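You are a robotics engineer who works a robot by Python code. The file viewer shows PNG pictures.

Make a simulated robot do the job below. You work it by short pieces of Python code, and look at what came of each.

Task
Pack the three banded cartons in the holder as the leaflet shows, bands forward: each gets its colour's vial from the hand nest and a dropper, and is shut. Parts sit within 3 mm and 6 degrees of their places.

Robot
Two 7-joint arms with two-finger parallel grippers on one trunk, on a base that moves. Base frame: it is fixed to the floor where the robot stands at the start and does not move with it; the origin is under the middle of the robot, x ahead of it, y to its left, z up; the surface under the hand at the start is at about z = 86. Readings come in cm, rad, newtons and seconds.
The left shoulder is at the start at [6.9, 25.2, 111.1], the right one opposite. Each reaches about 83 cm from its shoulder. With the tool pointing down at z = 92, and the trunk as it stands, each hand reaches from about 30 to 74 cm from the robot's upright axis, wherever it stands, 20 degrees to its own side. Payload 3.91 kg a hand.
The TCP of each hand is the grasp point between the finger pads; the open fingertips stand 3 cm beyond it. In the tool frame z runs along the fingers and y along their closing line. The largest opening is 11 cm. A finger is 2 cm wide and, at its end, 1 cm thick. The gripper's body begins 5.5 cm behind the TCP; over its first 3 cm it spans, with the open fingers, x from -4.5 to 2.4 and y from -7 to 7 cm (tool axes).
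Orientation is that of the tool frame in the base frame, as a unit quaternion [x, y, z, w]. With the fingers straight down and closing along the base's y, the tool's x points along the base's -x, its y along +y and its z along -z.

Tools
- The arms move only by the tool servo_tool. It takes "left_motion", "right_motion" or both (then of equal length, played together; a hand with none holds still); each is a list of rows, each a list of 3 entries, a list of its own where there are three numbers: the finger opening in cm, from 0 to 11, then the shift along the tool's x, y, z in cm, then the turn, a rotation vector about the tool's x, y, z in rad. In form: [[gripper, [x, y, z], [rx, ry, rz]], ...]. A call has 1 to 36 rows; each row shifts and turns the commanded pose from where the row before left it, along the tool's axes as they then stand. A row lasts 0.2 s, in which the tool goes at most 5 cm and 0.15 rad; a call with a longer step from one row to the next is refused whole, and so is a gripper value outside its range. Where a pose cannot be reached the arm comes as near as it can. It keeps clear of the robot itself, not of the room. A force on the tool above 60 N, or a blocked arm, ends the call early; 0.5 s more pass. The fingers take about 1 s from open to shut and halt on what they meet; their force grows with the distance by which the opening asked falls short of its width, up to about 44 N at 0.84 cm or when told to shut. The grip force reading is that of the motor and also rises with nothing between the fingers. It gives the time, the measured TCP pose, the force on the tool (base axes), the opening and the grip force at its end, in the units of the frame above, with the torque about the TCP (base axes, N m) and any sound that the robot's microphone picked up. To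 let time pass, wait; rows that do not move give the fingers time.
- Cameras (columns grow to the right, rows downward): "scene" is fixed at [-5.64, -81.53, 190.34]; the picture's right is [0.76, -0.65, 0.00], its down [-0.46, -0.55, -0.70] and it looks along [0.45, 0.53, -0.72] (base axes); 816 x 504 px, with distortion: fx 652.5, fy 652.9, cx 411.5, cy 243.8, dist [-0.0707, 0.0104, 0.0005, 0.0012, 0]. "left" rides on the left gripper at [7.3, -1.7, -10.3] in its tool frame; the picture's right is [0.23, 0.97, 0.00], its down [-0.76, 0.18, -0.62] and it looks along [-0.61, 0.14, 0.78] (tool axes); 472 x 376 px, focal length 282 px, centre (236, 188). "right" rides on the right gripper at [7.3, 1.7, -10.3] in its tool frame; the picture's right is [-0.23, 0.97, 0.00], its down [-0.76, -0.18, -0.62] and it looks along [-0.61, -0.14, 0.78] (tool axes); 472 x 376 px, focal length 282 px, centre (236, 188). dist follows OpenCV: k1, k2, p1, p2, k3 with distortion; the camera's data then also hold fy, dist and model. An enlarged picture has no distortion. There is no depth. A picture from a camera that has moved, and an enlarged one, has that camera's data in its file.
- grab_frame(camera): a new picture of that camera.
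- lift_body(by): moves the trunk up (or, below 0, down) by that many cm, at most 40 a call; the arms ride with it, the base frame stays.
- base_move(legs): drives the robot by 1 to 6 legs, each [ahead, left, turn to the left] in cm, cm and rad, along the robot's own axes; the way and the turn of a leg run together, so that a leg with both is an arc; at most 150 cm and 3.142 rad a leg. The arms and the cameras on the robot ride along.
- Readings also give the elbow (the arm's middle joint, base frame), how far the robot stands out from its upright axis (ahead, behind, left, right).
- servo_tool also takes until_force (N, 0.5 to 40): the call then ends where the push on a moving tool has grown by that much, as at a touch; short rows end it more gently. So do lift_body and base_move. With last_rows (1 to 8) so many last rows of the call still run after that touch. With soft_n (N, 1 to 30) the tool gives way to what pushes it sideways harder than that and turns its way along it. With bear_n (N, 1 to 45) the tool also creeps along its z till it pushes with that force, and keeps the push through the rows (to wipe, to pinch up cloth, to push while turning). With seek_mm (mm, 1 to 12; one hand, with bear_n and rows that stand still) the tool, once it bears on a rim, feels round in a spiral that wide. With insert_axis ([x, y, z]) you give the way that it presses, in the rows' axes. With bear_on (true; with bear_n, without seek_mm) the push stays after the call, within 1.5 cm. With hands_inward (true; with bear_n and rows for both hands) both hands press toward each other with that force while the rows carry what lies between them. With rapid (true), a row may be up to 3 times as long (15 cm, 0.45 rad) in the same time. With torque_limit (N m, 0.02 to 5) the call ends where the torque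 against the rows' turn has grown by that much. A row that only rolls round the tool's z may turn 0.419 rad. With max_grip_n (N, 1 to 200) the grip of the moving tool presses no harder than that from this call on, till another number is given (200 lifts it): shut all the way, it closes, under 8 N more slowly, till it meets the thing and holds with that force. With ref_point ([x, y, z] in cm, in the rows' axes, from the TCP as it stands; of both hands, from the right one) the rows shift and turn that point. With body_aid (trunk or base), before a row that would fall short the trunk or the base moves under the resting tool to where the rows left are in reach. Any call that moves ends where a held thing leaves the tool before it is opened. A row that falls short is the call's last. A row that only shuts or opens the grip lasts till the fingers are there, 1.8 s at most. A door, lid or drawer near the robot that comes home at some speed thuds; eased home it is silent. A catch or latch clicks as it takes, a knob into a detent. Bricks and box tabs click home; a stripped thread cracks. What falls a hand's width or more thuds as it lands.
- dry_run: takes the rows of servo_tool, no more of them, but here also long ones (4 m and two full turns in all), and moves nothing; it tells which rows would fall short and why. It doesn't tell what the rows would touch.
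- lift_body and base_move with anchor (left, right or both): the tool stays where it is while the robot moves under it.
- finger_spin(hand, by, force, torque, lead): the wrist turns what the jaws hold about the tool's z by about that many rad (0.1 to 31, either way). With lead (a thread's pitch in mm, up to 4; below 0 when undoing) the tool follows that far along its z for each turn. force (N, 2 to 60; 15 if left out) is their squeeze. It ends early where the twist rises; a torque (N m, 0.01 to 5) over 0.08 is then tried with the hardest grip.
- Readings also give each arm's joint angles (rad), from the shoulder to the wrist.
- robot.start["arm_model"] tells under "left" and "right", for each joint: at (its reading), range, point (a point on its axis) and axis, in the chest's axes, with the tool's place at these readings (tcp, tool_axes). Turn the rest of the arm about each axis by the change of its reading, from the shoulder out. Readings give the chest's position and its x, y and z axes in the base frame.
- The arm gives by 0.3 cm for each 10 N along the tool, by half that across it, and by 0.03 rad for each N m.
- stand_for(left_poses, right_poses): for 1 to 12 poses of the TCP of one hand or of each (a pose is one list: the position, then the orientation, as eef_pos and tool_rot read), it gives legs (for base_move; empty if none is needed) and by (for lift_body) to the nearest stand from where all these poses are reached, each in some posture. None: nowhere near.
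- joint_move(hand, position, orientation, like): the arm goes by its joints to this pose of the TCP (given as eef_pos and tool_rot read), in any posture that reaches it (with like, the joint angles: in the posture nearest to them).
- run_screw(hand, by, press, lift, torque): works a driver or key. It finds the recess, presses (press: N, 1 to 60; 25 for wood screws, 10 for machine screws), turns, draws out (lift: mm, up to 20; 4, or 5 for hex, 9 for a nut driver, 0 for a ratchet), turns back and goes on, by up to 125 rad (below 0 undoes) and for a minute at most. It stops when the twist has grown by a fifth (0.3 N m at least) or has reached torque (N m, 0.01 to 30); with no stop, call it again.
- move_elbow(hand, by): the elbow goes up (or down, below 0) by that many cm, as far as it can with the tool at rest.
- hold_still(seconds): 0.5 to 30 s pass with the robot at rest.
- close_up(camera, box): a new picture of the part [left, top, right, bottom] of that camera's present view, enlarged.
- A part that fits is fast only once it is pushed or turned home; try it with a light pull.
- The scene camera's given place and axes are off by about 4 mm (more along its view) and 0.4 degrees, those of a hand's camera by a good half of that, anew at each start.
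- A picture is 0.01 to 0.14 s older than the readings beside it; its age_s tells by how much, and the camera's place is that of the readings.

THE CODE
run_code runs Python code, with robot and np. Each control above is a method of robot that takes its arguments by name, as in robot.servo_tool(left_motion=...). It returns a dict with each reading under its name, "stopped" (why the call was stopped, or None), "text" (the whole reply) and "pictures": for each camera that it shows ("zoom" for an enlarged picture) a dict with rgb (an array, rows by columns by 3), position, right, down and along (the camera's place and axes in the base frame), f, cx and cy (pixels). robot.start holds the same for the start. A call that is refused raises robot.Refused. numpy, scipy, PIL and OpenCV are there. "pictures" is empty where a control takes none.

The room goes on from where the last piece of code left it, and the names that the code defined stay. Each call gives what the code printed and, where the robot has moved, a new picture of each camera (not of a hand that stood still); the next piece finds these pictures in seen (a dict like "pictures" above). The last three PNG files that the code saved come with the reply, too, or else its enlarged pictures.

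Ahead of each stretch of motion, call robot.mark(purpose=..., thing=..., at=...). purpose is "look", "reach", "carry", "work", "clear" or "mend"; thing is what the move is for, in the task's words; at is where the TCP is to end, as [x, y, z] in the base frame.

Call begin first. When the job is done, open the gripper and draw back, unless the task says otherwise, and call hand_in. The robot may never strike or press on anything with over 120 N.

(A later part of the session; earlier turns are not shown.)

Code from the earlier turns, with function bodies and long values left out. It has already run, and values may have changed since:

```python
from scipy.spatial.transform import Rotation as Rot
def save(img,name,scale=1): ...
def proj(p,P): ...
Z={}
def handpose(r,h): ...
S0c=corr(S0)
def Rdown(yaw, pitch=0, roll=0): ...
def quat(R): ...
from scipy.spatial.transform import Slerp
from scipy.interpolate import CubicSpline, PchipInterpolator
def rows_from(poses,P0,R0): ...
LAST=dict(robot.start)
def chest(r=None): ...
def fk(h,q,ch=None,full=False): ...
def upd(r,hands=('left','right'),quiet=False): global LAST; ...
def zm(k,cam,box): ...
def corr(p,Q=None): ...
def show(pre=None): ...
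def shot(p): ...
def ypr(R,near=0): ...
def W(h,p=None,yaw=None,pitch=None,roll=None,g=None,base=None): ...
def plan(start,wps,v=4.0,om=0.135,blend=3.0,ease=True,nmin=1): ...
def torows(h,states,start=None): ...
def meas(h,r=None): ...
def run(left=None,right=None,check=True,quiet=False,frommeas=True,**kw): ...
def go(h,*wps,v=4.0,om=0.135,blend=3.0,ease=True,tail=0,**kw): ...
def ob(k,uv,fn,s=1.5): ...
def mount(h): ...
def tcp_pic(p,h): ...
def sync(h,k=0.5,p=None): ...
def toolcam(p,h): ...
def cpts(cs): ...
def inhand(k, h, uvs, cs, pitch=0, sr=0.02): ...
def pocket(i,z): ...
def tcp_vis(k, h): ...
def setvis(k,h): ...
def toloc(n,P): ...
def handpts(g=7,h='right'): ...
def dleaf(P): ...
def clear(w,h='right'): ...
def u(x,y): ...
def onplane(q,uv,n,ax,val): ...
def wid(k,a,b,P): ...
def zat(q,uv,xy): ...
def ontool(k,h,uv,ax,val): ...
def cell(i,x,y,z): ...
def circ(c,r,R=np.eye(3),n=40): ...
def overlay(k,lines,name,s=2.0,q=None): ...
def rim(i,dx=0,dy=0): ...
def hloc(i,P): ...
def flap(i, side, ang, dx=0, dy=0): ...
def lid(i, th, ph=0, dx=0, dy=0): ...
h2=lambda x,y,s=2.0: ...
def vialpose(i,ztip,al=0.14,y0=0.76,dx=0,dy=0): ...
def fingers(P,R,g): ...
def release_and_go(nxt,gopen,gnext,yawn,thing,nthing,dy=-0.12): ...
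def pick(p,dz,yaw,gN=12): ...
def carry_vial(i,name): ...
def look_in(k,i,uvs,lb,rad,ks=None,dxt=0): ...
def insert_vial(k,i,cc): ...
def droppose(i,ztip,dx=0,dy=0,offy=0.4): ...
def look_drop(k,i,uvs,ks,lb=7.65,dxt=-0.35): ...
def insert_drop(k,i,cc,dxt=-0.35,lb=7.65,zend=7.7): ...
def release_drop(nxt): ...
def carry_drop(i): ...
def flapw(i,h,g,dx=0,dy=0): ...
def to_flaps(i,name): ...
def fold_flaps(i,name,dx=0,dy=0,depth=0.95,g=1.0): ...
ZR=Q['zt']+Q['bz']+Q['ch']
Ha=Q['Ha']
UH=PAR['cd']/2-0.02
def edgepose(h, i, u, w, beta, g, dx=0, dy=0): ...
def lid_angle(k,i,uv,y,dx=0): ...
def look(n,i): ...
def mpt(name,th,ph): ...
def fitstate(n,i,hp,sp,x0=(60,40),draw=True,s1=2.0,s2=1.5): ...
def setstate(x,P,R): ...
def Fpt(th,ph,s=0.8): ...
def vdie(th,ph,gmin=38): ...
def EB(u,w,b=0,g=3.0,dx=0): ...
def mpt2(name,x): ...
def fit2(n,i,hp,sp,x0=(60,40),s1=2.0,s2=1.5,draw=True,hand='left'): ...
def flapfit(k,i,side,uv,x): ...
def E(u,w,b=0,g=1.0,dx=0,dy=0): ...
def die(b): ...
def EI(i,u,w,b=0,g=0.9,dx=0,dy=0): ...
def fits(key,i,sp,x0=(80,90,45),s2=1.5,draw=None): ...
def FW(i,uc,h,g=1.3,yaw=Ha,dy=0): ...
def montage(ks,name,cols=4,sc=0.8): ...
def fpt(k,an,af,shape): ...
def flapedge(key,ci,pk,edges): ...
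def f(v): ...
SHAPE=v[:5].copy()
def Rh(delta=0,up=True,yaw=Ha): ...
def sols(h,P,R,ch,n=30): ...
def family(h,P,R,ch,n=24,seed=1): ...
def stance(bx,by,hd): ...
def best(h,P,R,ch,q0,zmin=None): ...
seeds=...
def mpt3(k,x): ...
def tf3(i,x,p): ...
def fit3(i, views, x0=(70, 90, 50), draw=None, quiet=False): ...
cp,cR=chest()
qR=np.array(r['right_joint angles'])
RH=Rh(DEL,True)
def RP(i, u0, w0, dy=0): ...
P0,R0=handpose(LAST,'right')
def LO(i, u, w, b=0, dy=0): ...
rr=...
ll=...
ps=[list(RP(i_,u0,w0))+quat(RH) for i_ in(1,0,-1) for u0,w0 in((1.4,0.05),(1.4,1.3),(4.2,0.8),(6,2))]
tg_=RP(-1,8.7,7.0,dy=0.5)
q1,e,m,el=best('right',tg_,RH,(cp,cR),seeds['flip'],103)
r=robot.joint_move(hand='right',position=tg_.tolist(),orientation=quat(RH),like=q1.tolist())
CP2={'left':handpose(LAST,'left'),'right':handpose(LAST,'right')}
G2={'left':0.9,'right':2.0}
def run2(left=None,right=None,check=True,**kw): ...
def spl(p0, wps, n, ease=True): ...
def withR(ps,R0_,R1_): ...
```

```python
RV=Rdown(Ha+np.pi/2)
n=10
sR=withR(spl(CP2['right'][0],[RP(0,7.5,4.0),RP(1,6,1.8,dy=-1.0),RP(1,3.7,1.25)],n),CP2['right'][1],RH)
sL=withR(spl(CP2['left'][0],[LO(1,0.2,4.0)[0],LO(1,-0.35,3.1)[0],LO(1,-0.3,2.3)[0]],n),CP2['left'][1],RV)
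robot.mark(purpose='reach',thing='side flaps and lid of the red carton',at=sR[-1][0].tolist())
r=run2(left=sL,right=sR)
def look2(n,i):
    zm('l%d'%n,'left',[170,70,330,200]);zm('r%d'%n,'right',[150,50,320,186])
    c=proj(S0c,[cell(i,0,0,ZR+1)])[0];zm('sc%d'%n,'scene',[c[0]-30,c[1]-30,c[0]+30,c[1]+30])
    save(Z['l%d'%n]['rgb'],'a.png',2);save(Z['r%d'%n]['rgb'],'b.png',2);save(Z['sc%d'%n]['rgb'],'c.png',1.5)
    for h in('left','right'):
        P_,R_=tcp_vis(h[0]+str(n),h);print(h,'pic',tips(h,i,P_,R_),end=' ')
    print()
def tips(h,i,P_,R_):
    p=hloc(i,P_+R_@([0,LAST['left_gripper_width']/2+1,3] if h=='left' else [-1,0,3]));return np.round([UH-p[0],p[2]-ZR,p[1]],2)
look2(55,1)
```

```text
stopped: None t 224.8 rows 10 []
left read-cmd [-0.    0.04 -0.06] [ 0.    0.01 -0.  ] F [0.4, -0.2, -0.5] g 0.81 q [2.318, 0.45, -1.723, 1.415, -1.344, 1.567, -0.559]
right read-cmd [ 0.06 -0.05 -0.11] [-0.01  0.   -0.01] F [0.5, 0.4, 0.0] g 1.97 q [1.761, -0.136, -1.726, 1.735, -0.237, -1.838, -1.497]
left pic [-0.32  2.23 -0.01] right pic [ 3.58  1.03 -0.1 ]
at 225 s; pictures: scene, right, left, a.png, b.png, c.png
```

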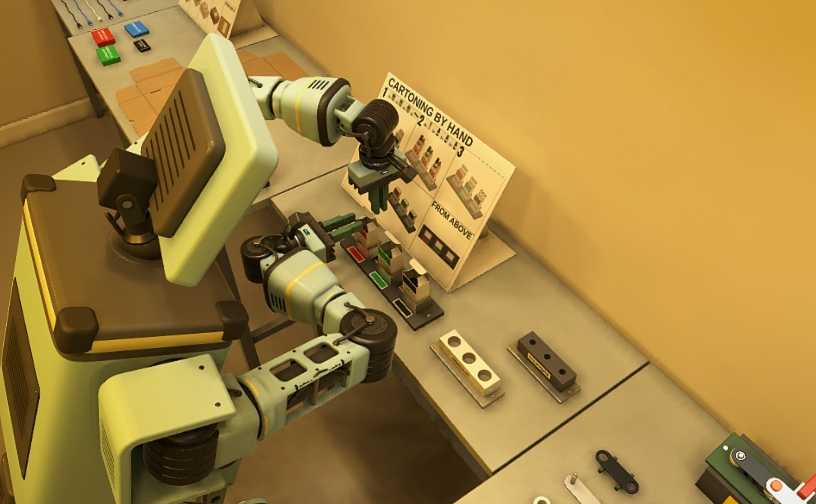

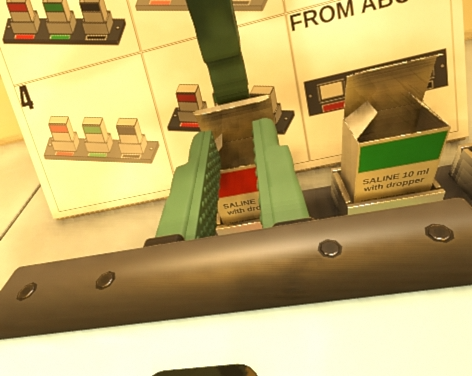

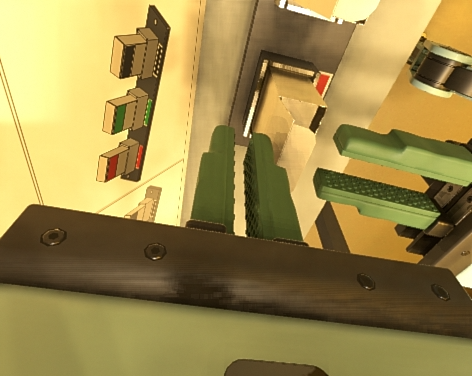

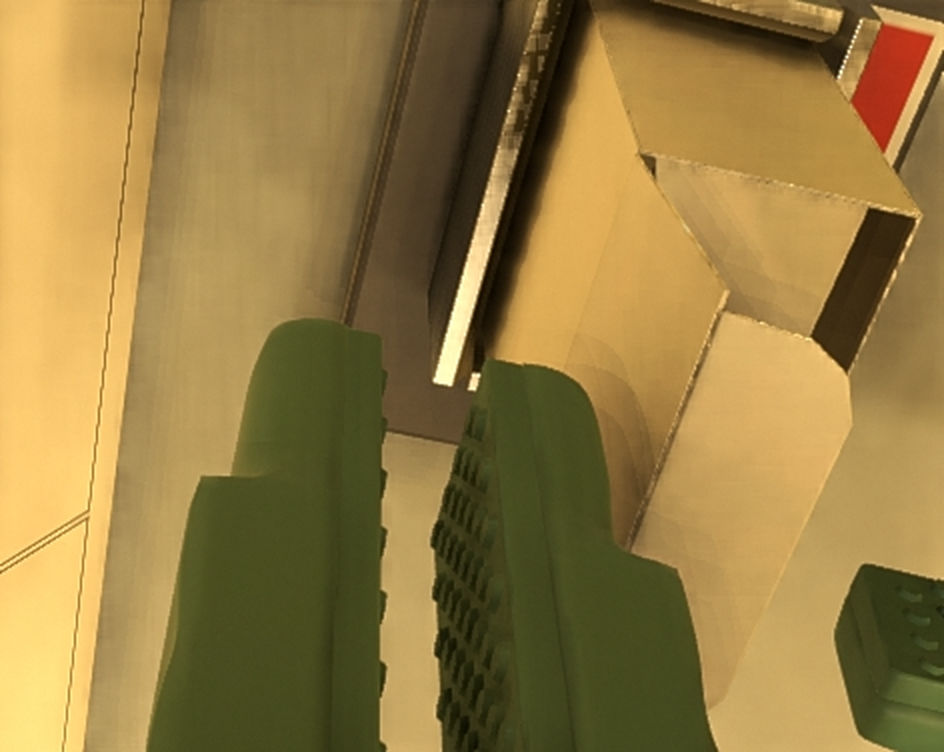

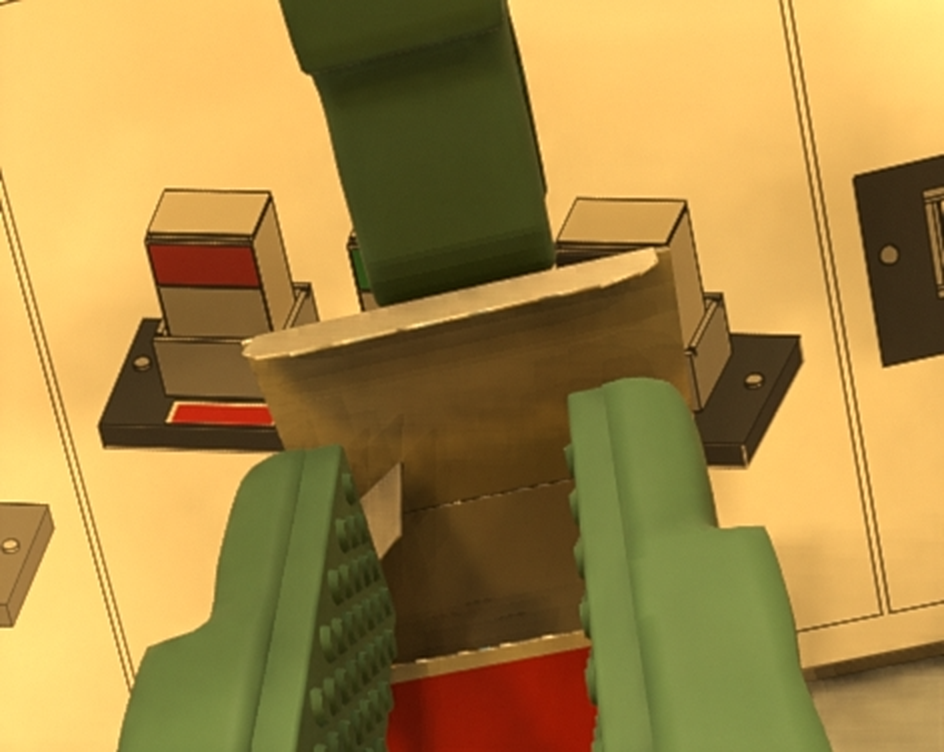

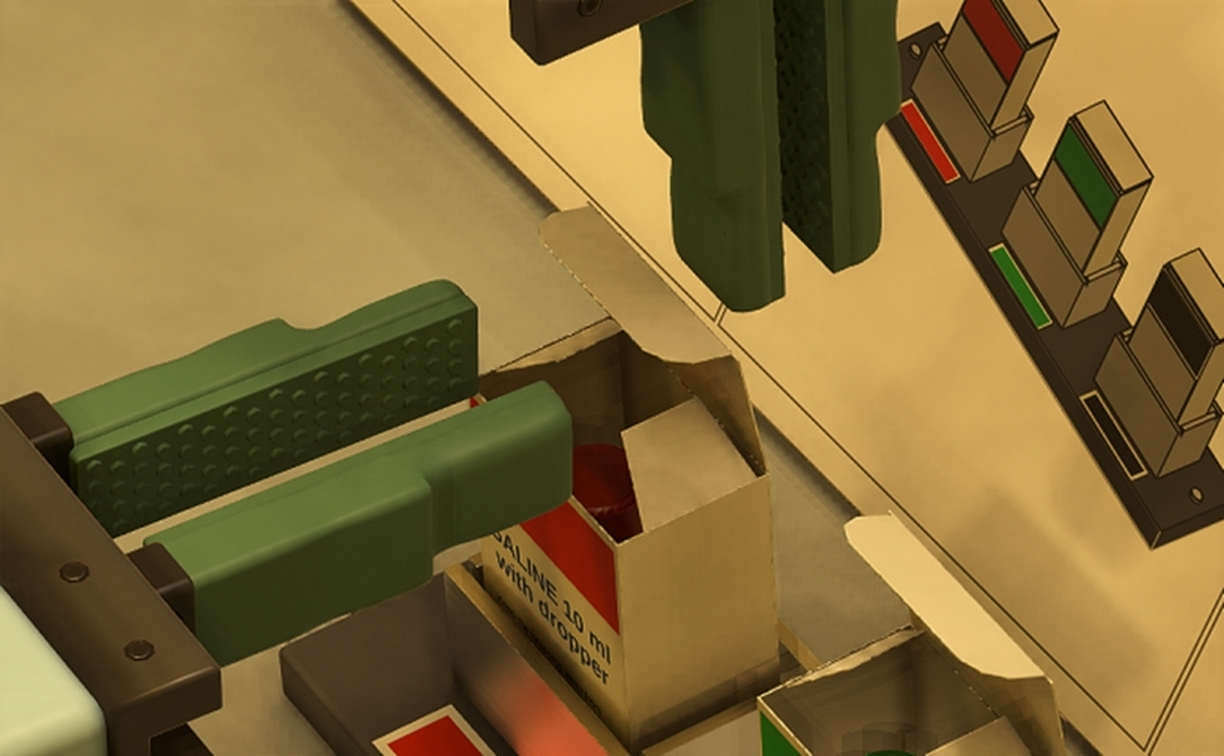

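```python
zm('lb55','left',[250,70,410,198])
hp=dict(hn=(639,152),fn=(920,214),cn=(727,290),t0=(722,311),t1=(812,338),t2=(848,375),t3=(852,425),d0=(868,208))
sp=dict(fn=(616,544),hn=(767,473),cn=(735,357),t1=(690,362),t2=(663,360),d1=(621,433),d2=(696,396),cf=(590,203),u1=(552,214),u2=(540,227))
rp=dict(cn=(668,247),cf=(245,342),e2=(401,462),e1=(403,537))
x,out=fit3(1,{'l55':(2,hp),'sc55':(1.5,sp),'r55':(2,rp)},(82,66,54))
def fbox(P_,R_,g,L=2.9):
    o=[]
    for s_ in(-1,1):
        for y in(g/2,g/2+1): o.append(np.array([P_+R_@[a,s_*y,b] for a,b in((1,3-L),(1,3),(-1,3),(-1,3-L))]))
        o.append(np.array([P_+R_@[a,s_*y,3] for a,y in((1,g/2),(1,g/2+1),(-1,g/2+1),(-1,g/2),(1,g/2))]))
    return o
def showall(i,x,out,keys,scales,hk):
    seq=lambda names:np.array([tf3(i,x,mpt3(k,x)) for k in names.split()])
    L=[(seq('hn fn ff hf hn'),(0,255,255)),(seq('hn cn t0 t1 t2 t3 u3 u2 u1 u0 t0 cf hf'),(0,255,0)),(seq('d0 d1 d2 d3'),(255,255,255)),(seq('e0 e1 e2 e3'),(255,255,255))]
    for h,(P_,R_) in out.items(): L+=[(ff,(255,0,255)) for ff in fbox(P_,R_,LAST[h+'_gripper_width'])]
    for k,s_,nm in zip(keys,scales,'abc'):
        q=dict(corr(Z[k]))
        if k[0] in hk: j=12+3*hk.index(k[0]);q['position']=q['position']+x[j:j+3]
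        overlay(k,L,nm+'.png',s_,q)
for h in out: print(h,tips(h,1,*out[h]))
showall(1,x,out,['lb55','r55','sc55'],[2,2,1.5],'lr')
```

```text
theta 82.4 phi 66.9 flap 53.8 tilt -0.4 side -0.4 yaw -0.3 carton [-0.09  0.06  0.01] cams [-0.07  0.03 -0.01 -0.07  0.14  0.1 ] res 1.8
hn [0.09 0.03] fn [3.02 0.02] cn [0.51 2.88] t3 [1.85 3.24] 
left [-0.25  2.22  0.02]
right [3.66 1.13 0.03]
at 225 s; pictures: a.png, b.png, c.png
```

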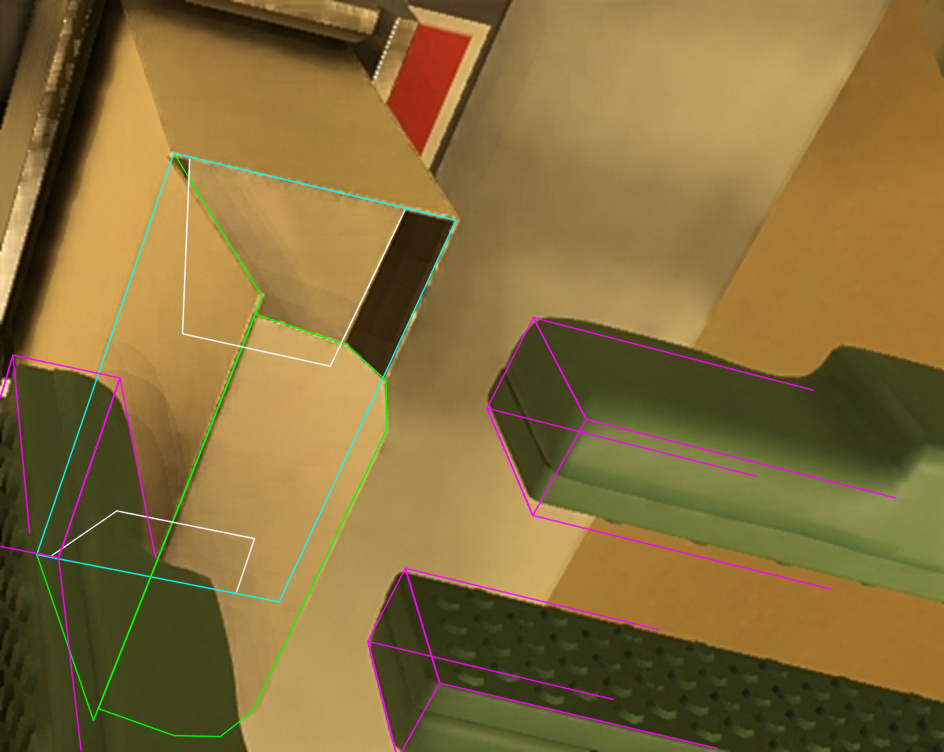

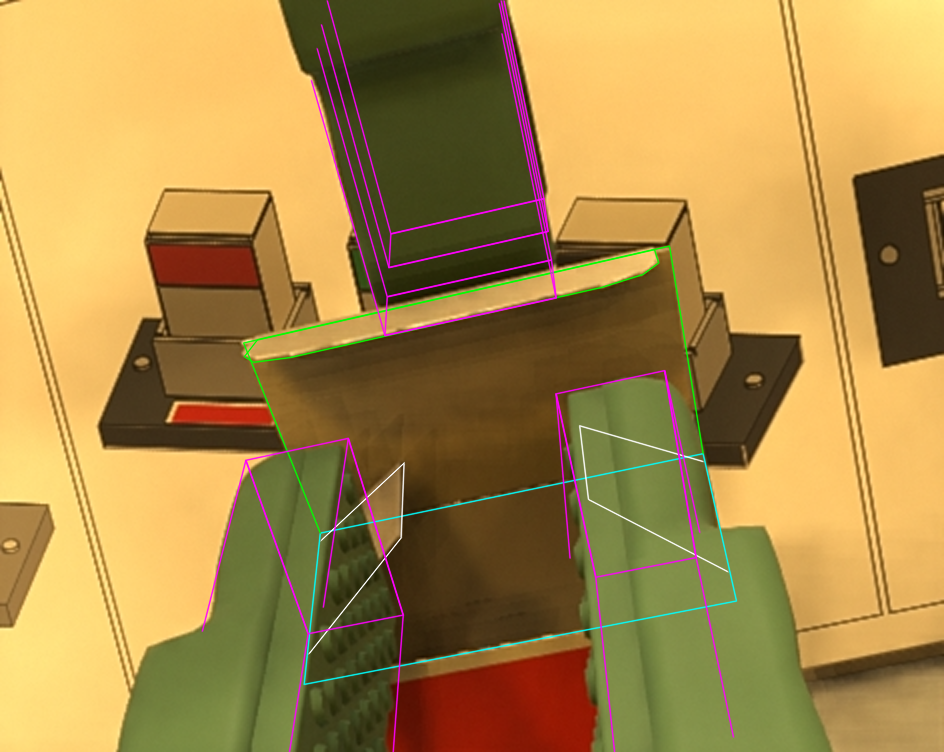

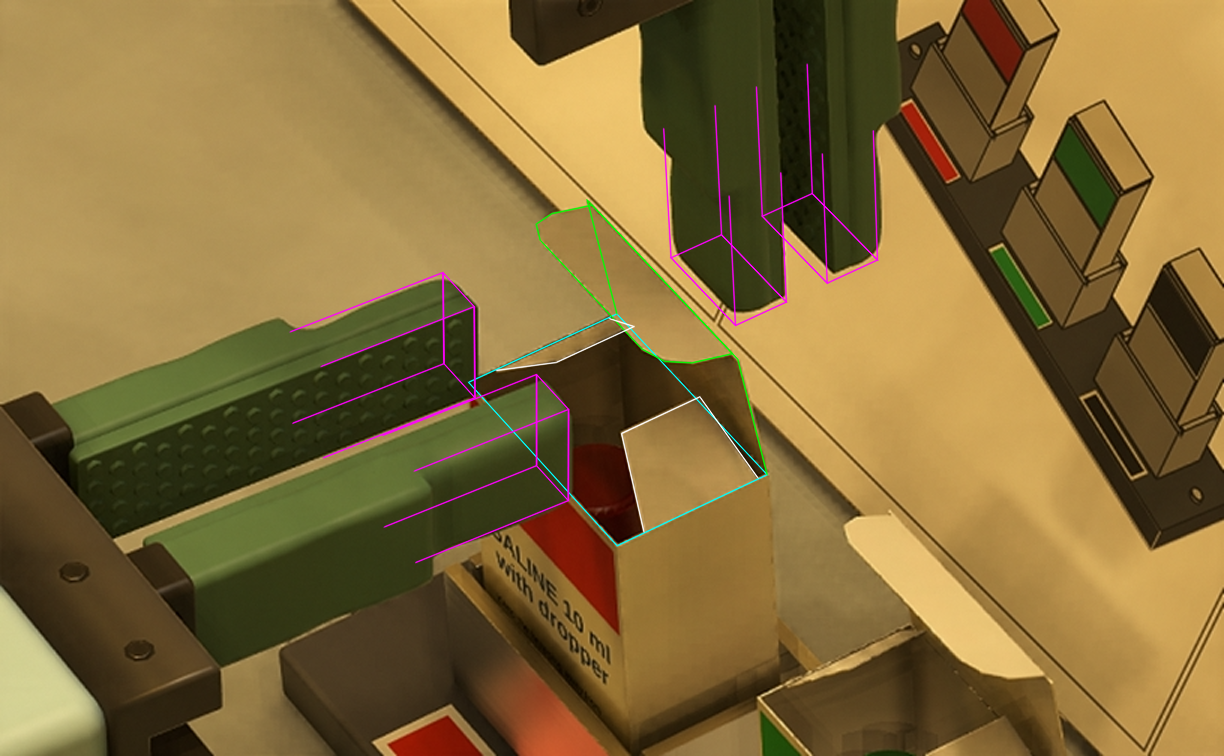

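```python
CP2.update(out)
def LA(i,th,hu=0,hw=0,rr_=2.2,dy=0,rnd=0.0):
    t=np.radians(th);o=rnd*(np.sin(t)+np.cos(t)-1)
    return LO(i,hu+rr_*np.cos(t)+o*np.sin(t),hw+rr_*np.sin(t)-o*np.cos(t),0,dy)
hu,hw=0.09,0.03
Rp=[(3.2,1.12),(2.5,1.12),(1.9,1.12),(1.62,1.05),(1.55,0.75),(1.55,0.45),(1.55,0.22),(1.55,0.13),(1.55,.13),(1.55,.13),(1.65,.13),(1.9,.13),(2.1,.13)]
Lt=[97,95,93,91,89,87,85,82,75,67,60,54.5,50]
sR=[(RP(1,u,w,0.06),RH) for u,w in Rp];sL=[LA(1,t,hu,hw,dy=0.06) for t in Lt]
robot.mark(purpose='work',thing='side flaps and lid of the red carton',at=sR[-1][0].tolist())
r=run2(left=sL+sL[-1:]*2,right=sR)
def look2(n,i):
    zm('l%d'%n,'left',[195,65,355,193]);zm('r%d'%n,'right',[150,50,320,186])
    c=proj(S0c,[cell(i,0,0,ZR+1)])[0];zm('sc%d'%n,'scene',[c[0]-30,c[1]-30,c[0]+30,c[1]+30])
    save(Z['l%d'%n]['rgb'],'a.png',2);save(Z['r%d'%n]['rgb'],'b.png',2);save(Z['sc%d'%n]['rgb'],'c.png',1.5)
    for h in('left','right'):
        P_,R_=tcp_vis(h[0]+str(n),h);print(h,'pic',tips(h,i,P_,R_),end=' ')
    print()
look2(56,1)
```

```text
stopped: None t 227.9 rows 15 []
left read-cmd [0.08 0.09 0.15] [-0. -0. -0.] F [-0.11, 0.4, -0.02] g 0.81 q [2.32, 0.49, -1.721, 1.517, -1.354, 1.548, -0.497]
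right read-cmd [ 0.05  0.08 -0.03] [ 0.    0.01 -0.  ] F [0.01, 0.08, 0.16] g 1.97 q [1.749, -0.131, -1.724, 1.682, -0.239, -1.78, -1.484]
left pic [1.44 1.86 0.28] right pic [2.   0.03 0.07]
at 228 s; pictures: scene, right, left, a.png, b.png, c.png
```

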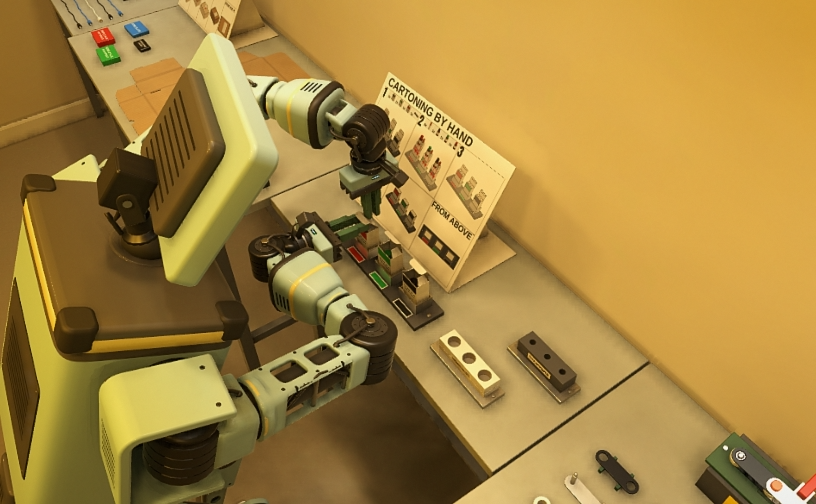

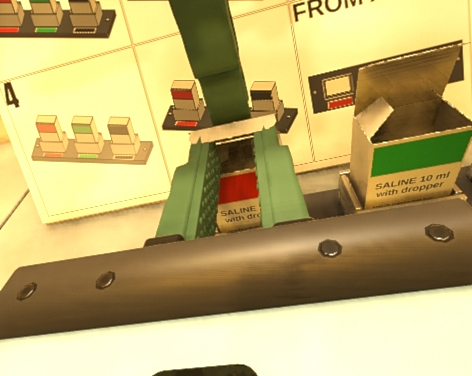

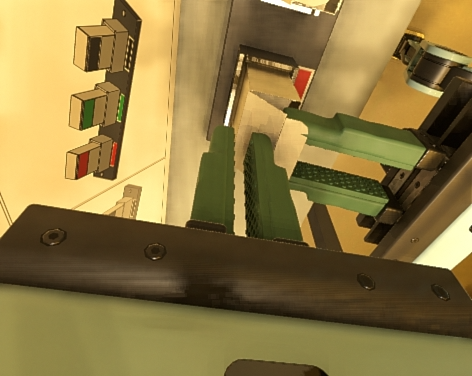

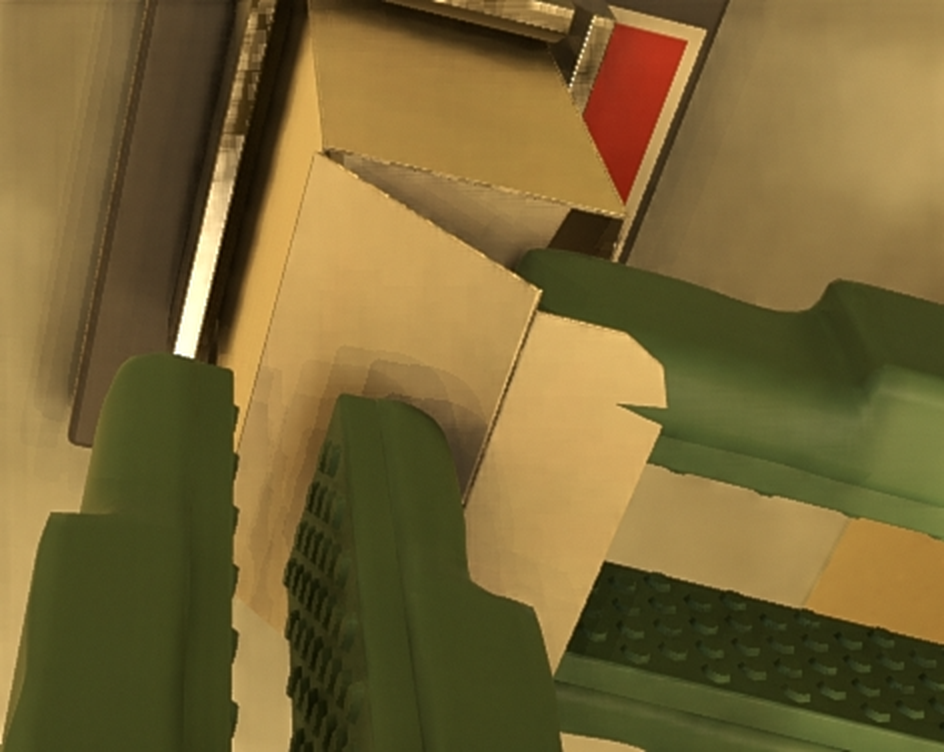

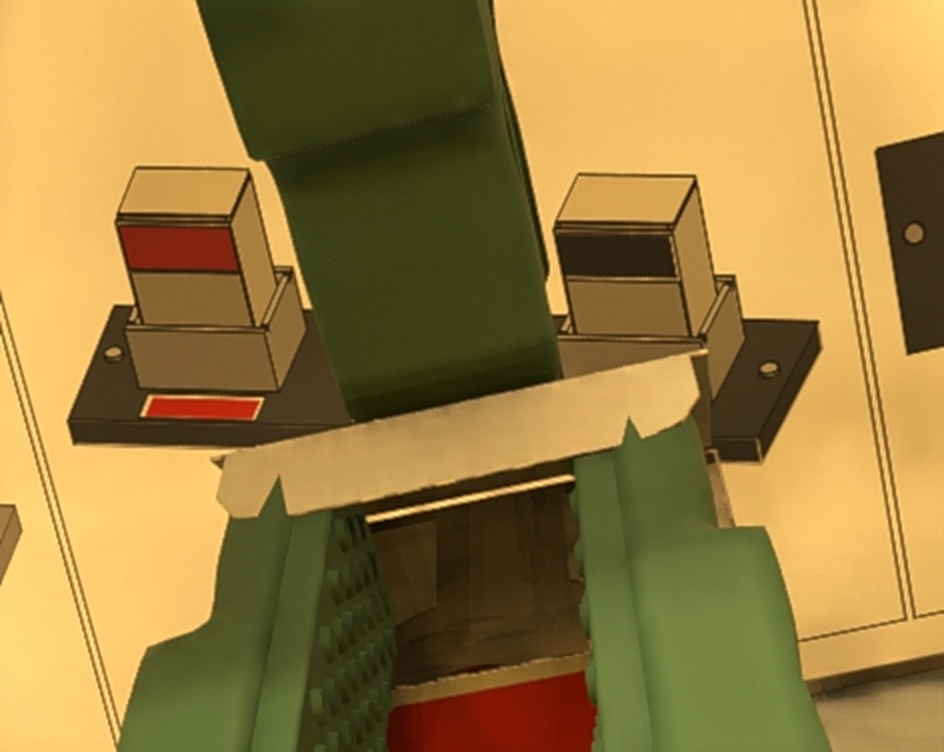

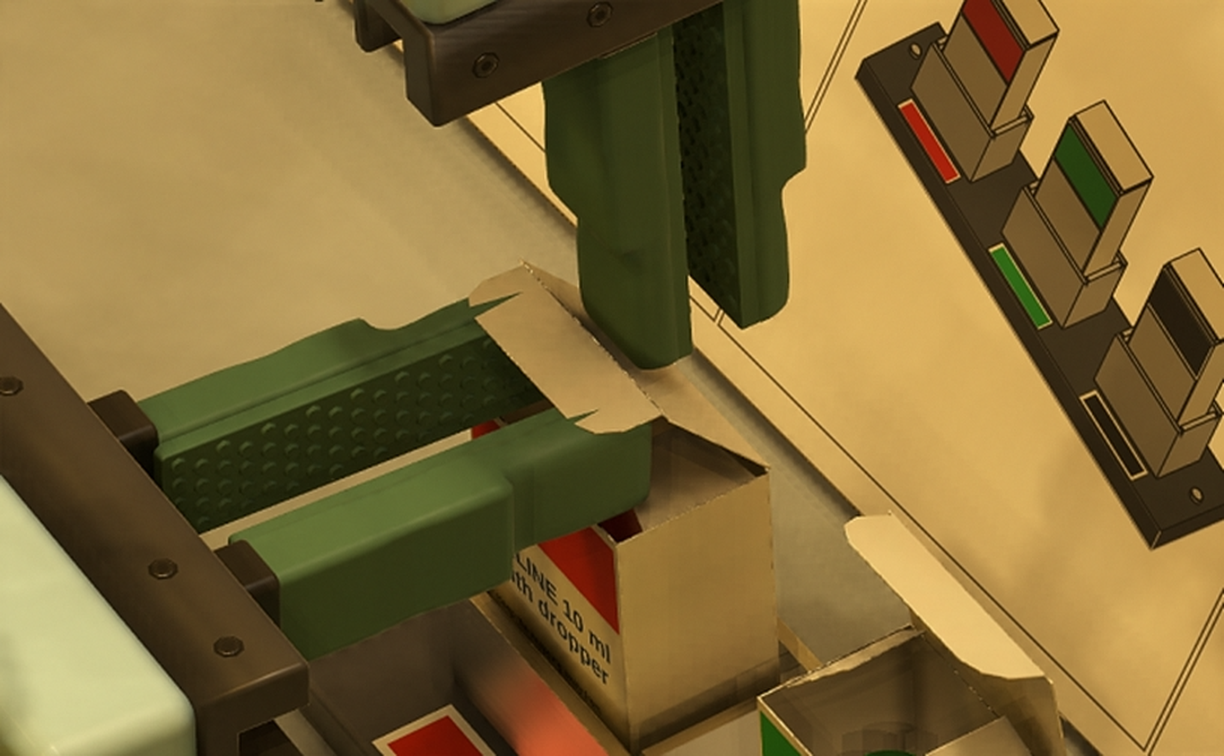

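```python
hp=dict(hn=(326,149),fn=(625,213),cn=(542,291),t0=(538,311),t1=(630,332),t2=(663,363),d0=(571,208))
sp=dict(fn=(617,543),hn=(769,468),cn=(663,419),t1=(620,432),t2=(595,433),cf=(524,263),u1=(482,281),u2=(469,297))
rp=dict(cn=(706,352),cf=(211,459),t1=(701,398),u1=(216,495))
x,out=fit3(1,{'l56':(2,hp),'sc56':(1.5,sp),'r56':(2,rp)},(52,55,85))
for h in out: print(h,tips(h,1,*out[h]))
showall(1,x,out,['l56','r56','sc56'],[2,2,1.5],'lr')
```

```text
theta 51.0 phi 48.5 flap 85.0 tilt 0.0 side -0.3 yaw -0.3 carton [-0.03  0.11 -0.03] cams [ 0.01 -0.13 -0.01 -0.05  0.09  0.13] res 2.7
hn [ 0.02 -0.02] fn [ 2.95 -0.02] cn [1.85 2.21] t3 [3.24 2.27] 
left [1.41 1.86 0.15]
right [2.06 0.15 0.15]
at 228 s; pictures: a.png, b.png, c.png
```

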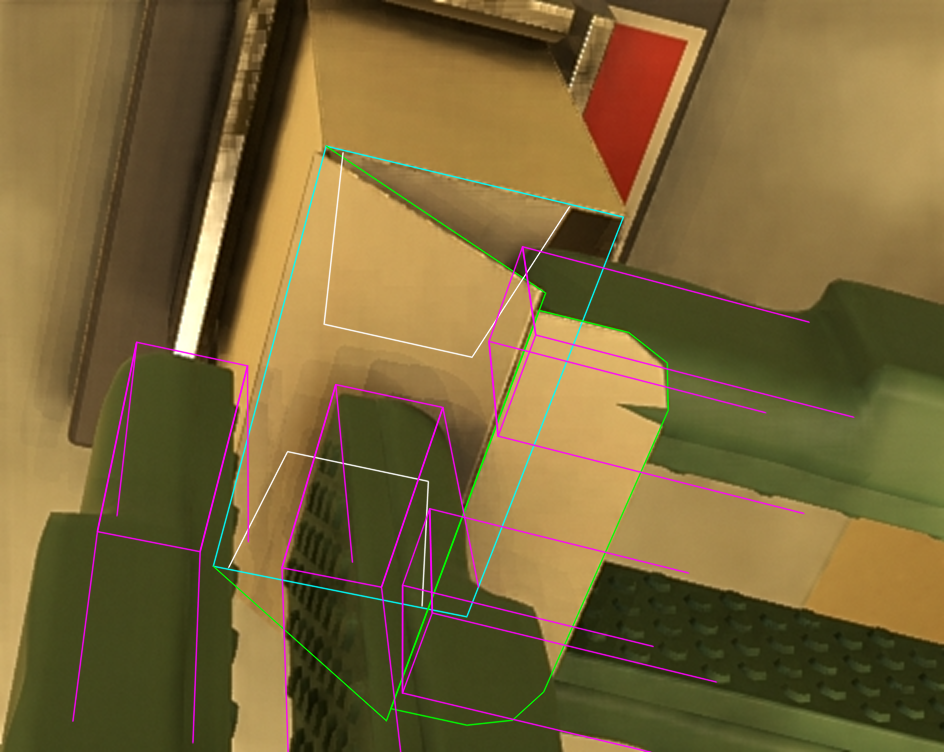

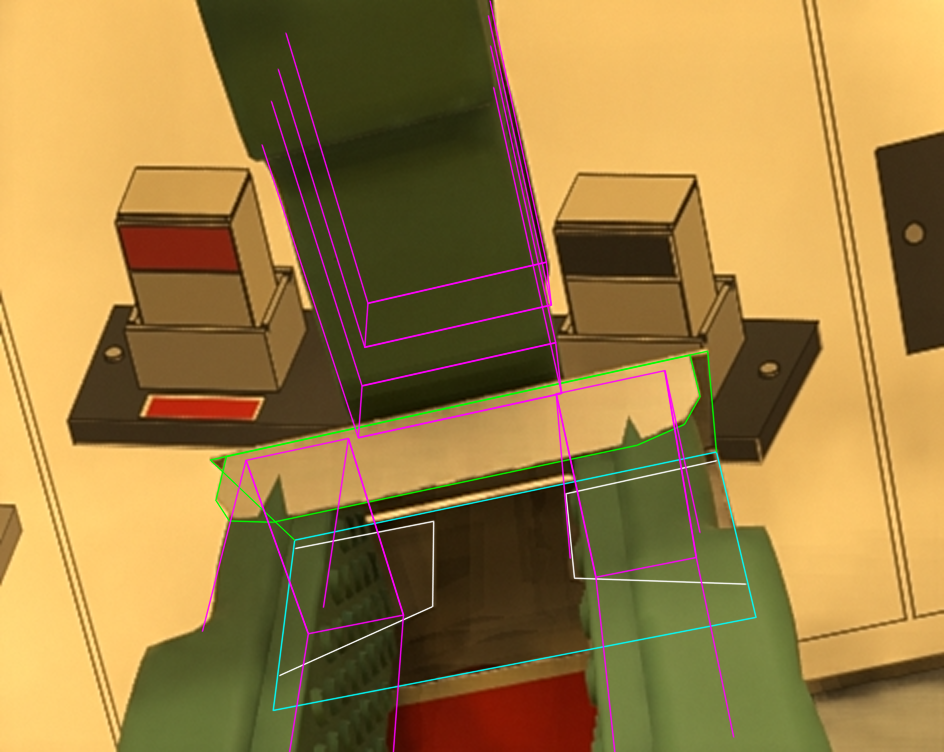

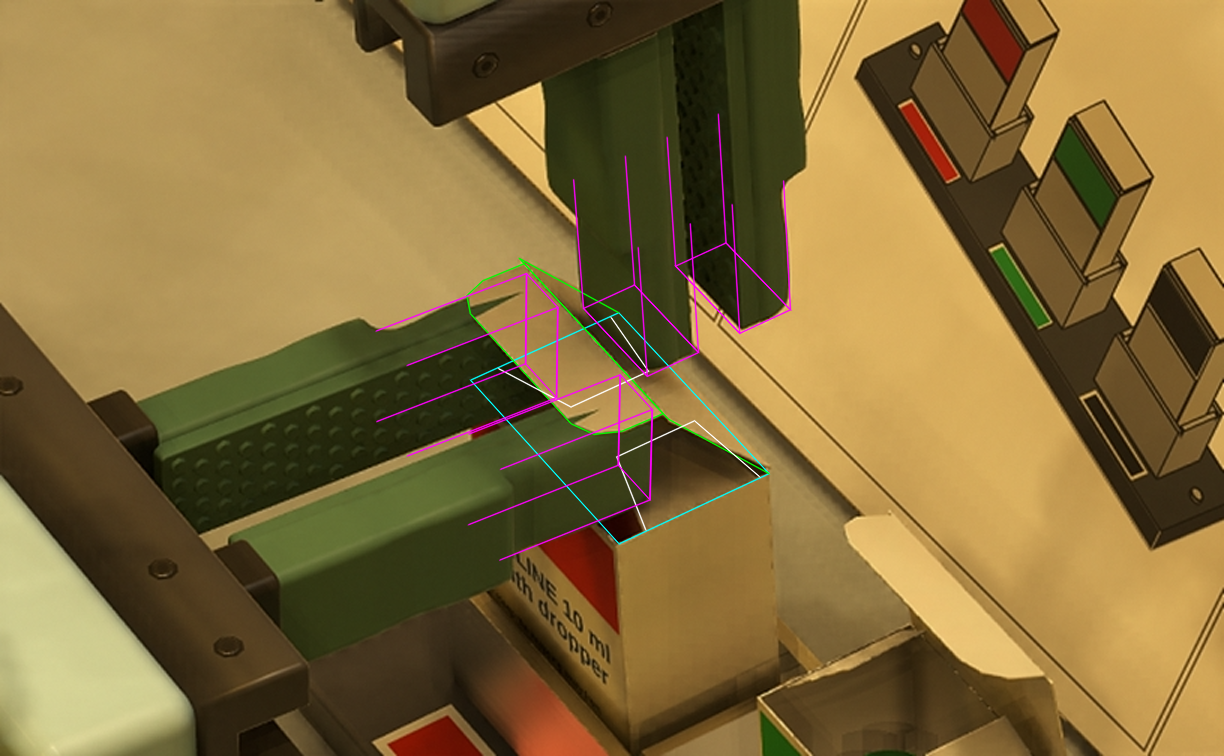

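```python
CP2.update(out);hu,hw=0.02,-0.02
def LA(i,th,hu=0,hw=0,rr_=2.25,dy=0,b=0):
    t=np.radians(th+2.5);return LO(i,hu+rr_*np.cos(t),hw+rr_*np.sin(t),b,dy)
Rp=[(2.25,.15),(2.55,.15),(3.0,.15),(3.45,.17),(3.85,.3),(4.15,.5),(4.2,.65),(4.18,.68)]
Lt=[48.5,47,46.5,46,44,40,36.5,35]
sR=[(RP(1,u,w,0.12),RH) for u,w in Rp];sL=[LA(1,t,hu,hw,dy=0.12) for t in Lt]
robot.mark(purpose='work',thing='lid of the red carton',at=sL[-1][0].tolist())
r=run2(left=sL+sL[-1:]*2,right=sR,until_force=4)
look2(57,1)
```

```text
stopped: None t 230.3 rows 10 []
left read-cmd [ 0.02 -0.07 -0.08] [-0. -0. -0.] F [-0.06, 0.03, -0.19] g 0.81 q [2.313, 0.496, -1.723, 1.534, -1.36, 1.539, -0.485]
right read-cmd [ 0.03 -0.13  0.05] [-0. -0.  0.] F [-0.26, 0.29, -0.01] g 1.97 q [1.763, -0.134, -1.744, 1.749, -0.236, -1.845, -1.485]
left pic [1.72 1.24 0.01] right pic [ 3.99  0.58 -0.  ]
at 231 s; pictures: scene, right, left, a.png, b.png, c.png
```

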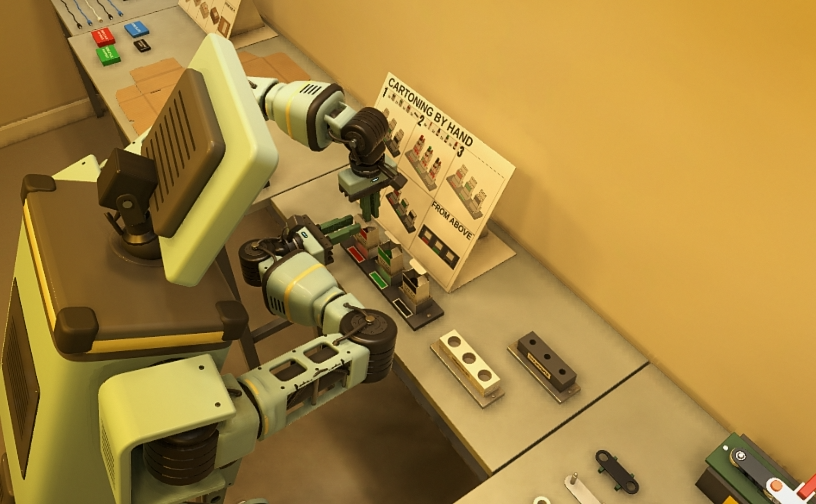

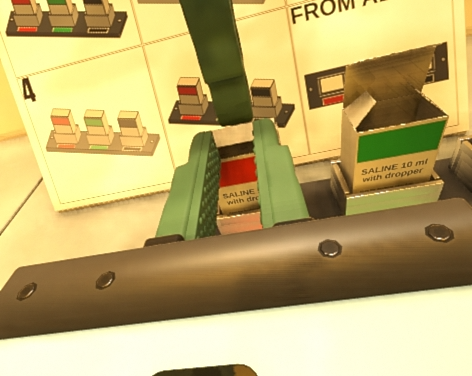

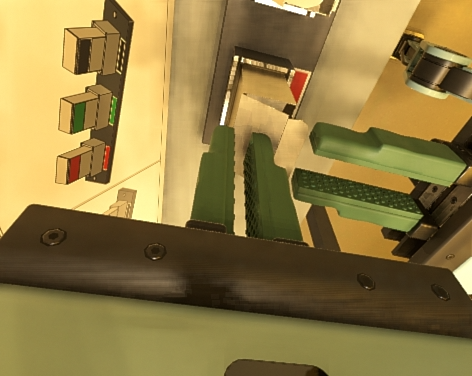

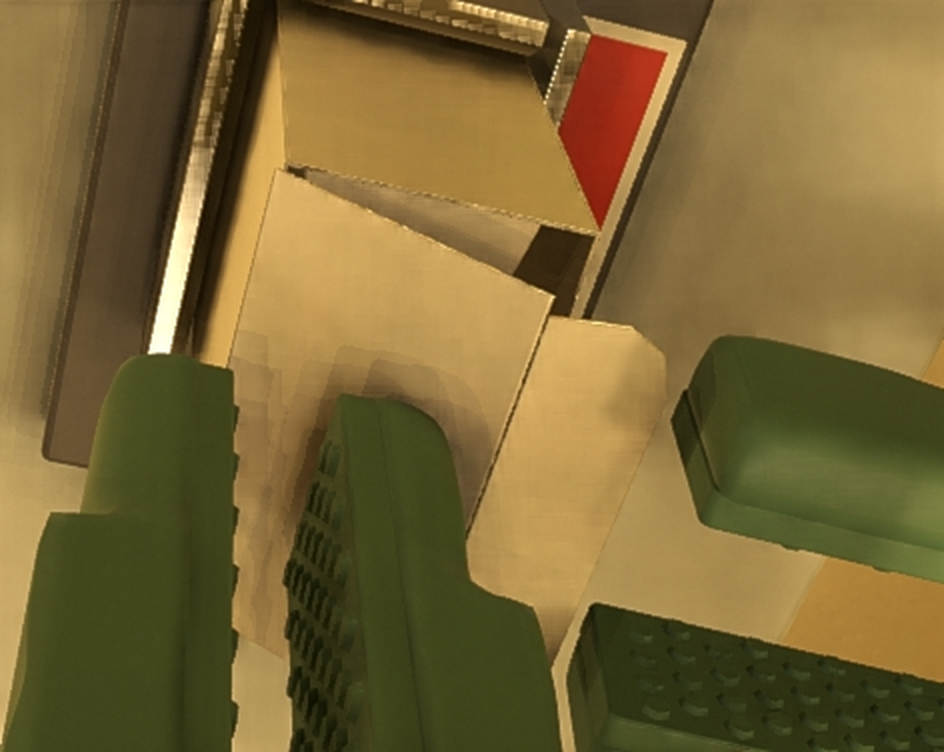

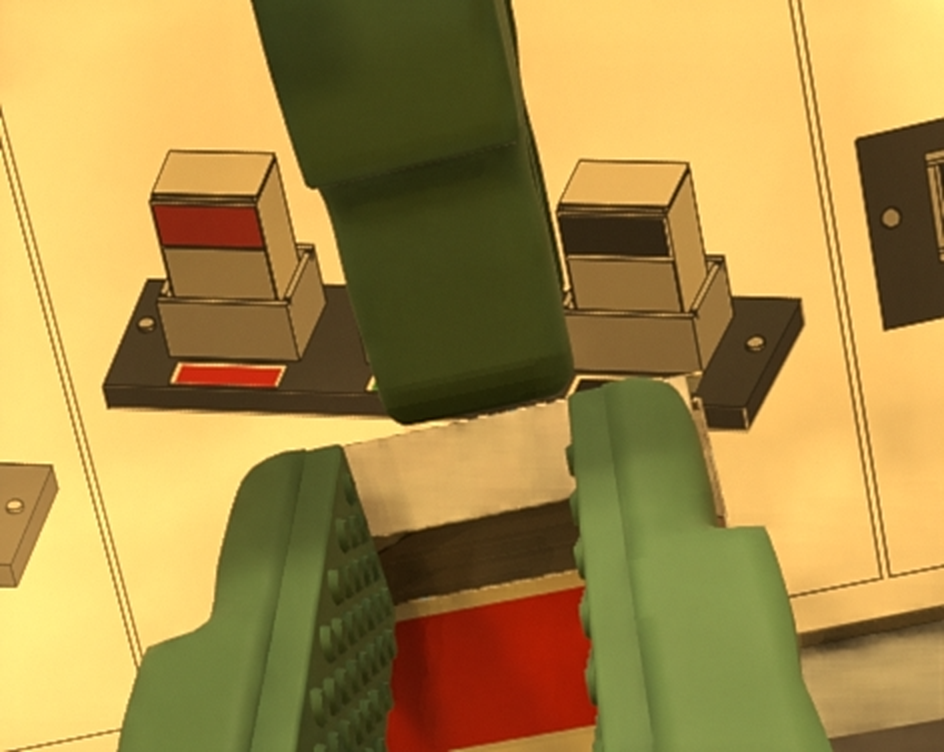

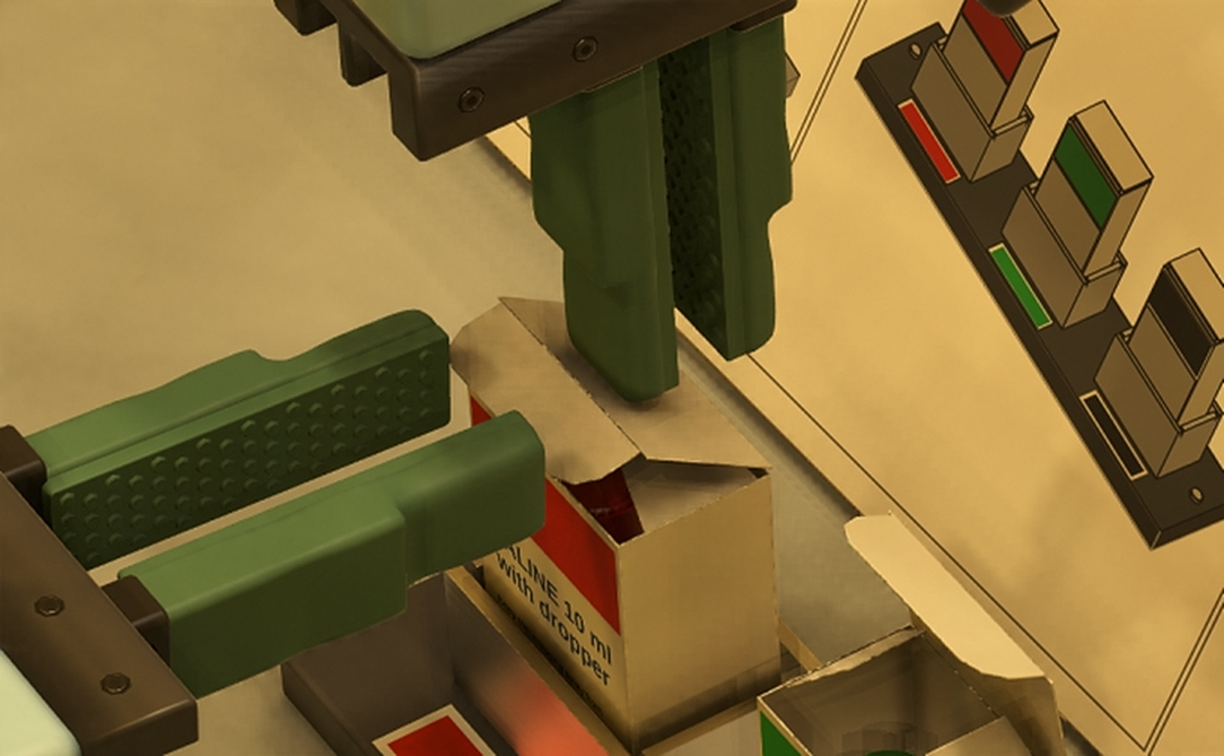

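```python
_mpt_old=mpt
def mpt3(k,x):
    if k[0] in 'de' and k[1].isdigit(): return fpt(k,x[9],x[9],SHAPE)
    if k in('hn','fn','ff','hf'): return mpt(k,0,0)
    th,ph=x[0],x[1];n_=np.array([np.sin(th),0,np.cos(th)])   # lid's outer normal (x back, z up)
    base=np.array([UH,0,0])+LOFF[0]*n_+LOFF[1]*np.array([-np.cos(th),0,np.sin(th)])
    if k=='ln': return base+[0,-2.36,0]
    return mpt(k,th,ph)+LOFF[0]*n_+LOFF[2]*np.array([-np.cos(th),0,np.sin(th)])
hp=dict(hn=(287,163),fn=(599,232),cn=(555,296),t0=(550,316),t1=(632,325),t2=(665,356),t3=(667,392),d0=(540,226),ln=(276,168))
sp=dict(fn=(620,545),hn=(772,473),cn=(644,459),t1=(603,478),t2=(572,484),cf=(499,297),u1=(461,326),u2=(451,345),ln=(771,468))
for LOFF in([0,0,0],[0.05,0,0],[0.09,0,0],[0.09,0,-0.04],[0.13,0,0]):
    print(LOFF);x,out=fit3(1,{'l57':(2,hp),'sc57':(1.5,sp)},(35,60,80))
```

```text
[0, 0, 0]
theta 35.5 phi 49.9 flap 80.0 tilt 0.5 side -0.0 yaw 0.2 carton [-0.02  0.05  0.01] cams [-0.08  0.07 -0.01] res 3.9
hn [-0.01  0.  ] fn [2.92 0.03] cn [2.33 1.69] t3 [3.7  1.35] 
[0.05, 0, 0]
theta 34.7 phi 49.1 flap 80.0 tilt 0.6 side -0.0 yaw 0.2 carton [-0.03  0.04  0.01] cams [-0.08  0.06  0.01] res 2.9
hn [ 0.   -0.01] fn [2.93 0.02] cn [2.34 1.69] t3 [3.7  1.36] 
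[0.09, 0, 0]
theta 34.1 phi 48.4 flap 80.0 tilt 0.6 side 0.0 yaw 0.1 carton [-0.04  0.04  0.  ] cams [-0.08  0.05  0.02] res 2.5
hn [ 0.01 -0.01] fn [2.94 0.02] cn [2.34 1.69] t3 [3.7  1.36] 
[0.09, 0, -0.04]
theta 33.8 phi 46.6 flap 80.0 tilt 0.2 side -0.2 yaw -0.0 carton [-0.04  0.04  0.01] cams [-0.09  0.07 -0.01] res 2.4
hn [0.02 0.01] fn [2.95 0.02] cn [2.34 1.67] t3 [3.7  1.36] 
[0.13, 0, 0]
theta 33.4 phi 47.8 flap 80.0 tilt 0.7 side 0.0 yaw 0.1 carton [-0.04  0.04 -0.  ] cams [-0.08  0.04  0.04] res 2.4
hn [ 0.02 -0.02] fn [2.95 0.01] cn [2.34 1.69] t3 [3.71 1.36]
at 231 s; pictures: none, as the robot has not moved
```

```python
LOFF=[0.09,0,0]
x,out=fit3(1,{'l57':(2,hp),'sc57':(1.5,sp)},(35,60,80))
def rest(n,sh=(-0.05,0.09,0.13)):
    P_,R_=tcp_vis('r%d'%n,'right');return P_+np.array(sh),R_
out['right']=rest(57)
for h in out: print(h,tips(h,1,*out[h]))
showall(1,x,out,['l57','sc57'],[2,1.5],'l')
```

```text
theta 34.1 phi 48.4 flap 80.0 tilt 0.6 side 0.0 yaw 0.1 carton [-0.04  0.04  0.  ] cams [-0.08  0.05  0.02] res 2.5
hn [ 0.01 -0.01] fn [2.94 0.02] cn [2.34 1.69] t3 [3.7  1.36] 
left [1.8  1.26 0.06]
right [4.04 0.71 0.08]
at 231 s; pictures: a.png, b.png
```

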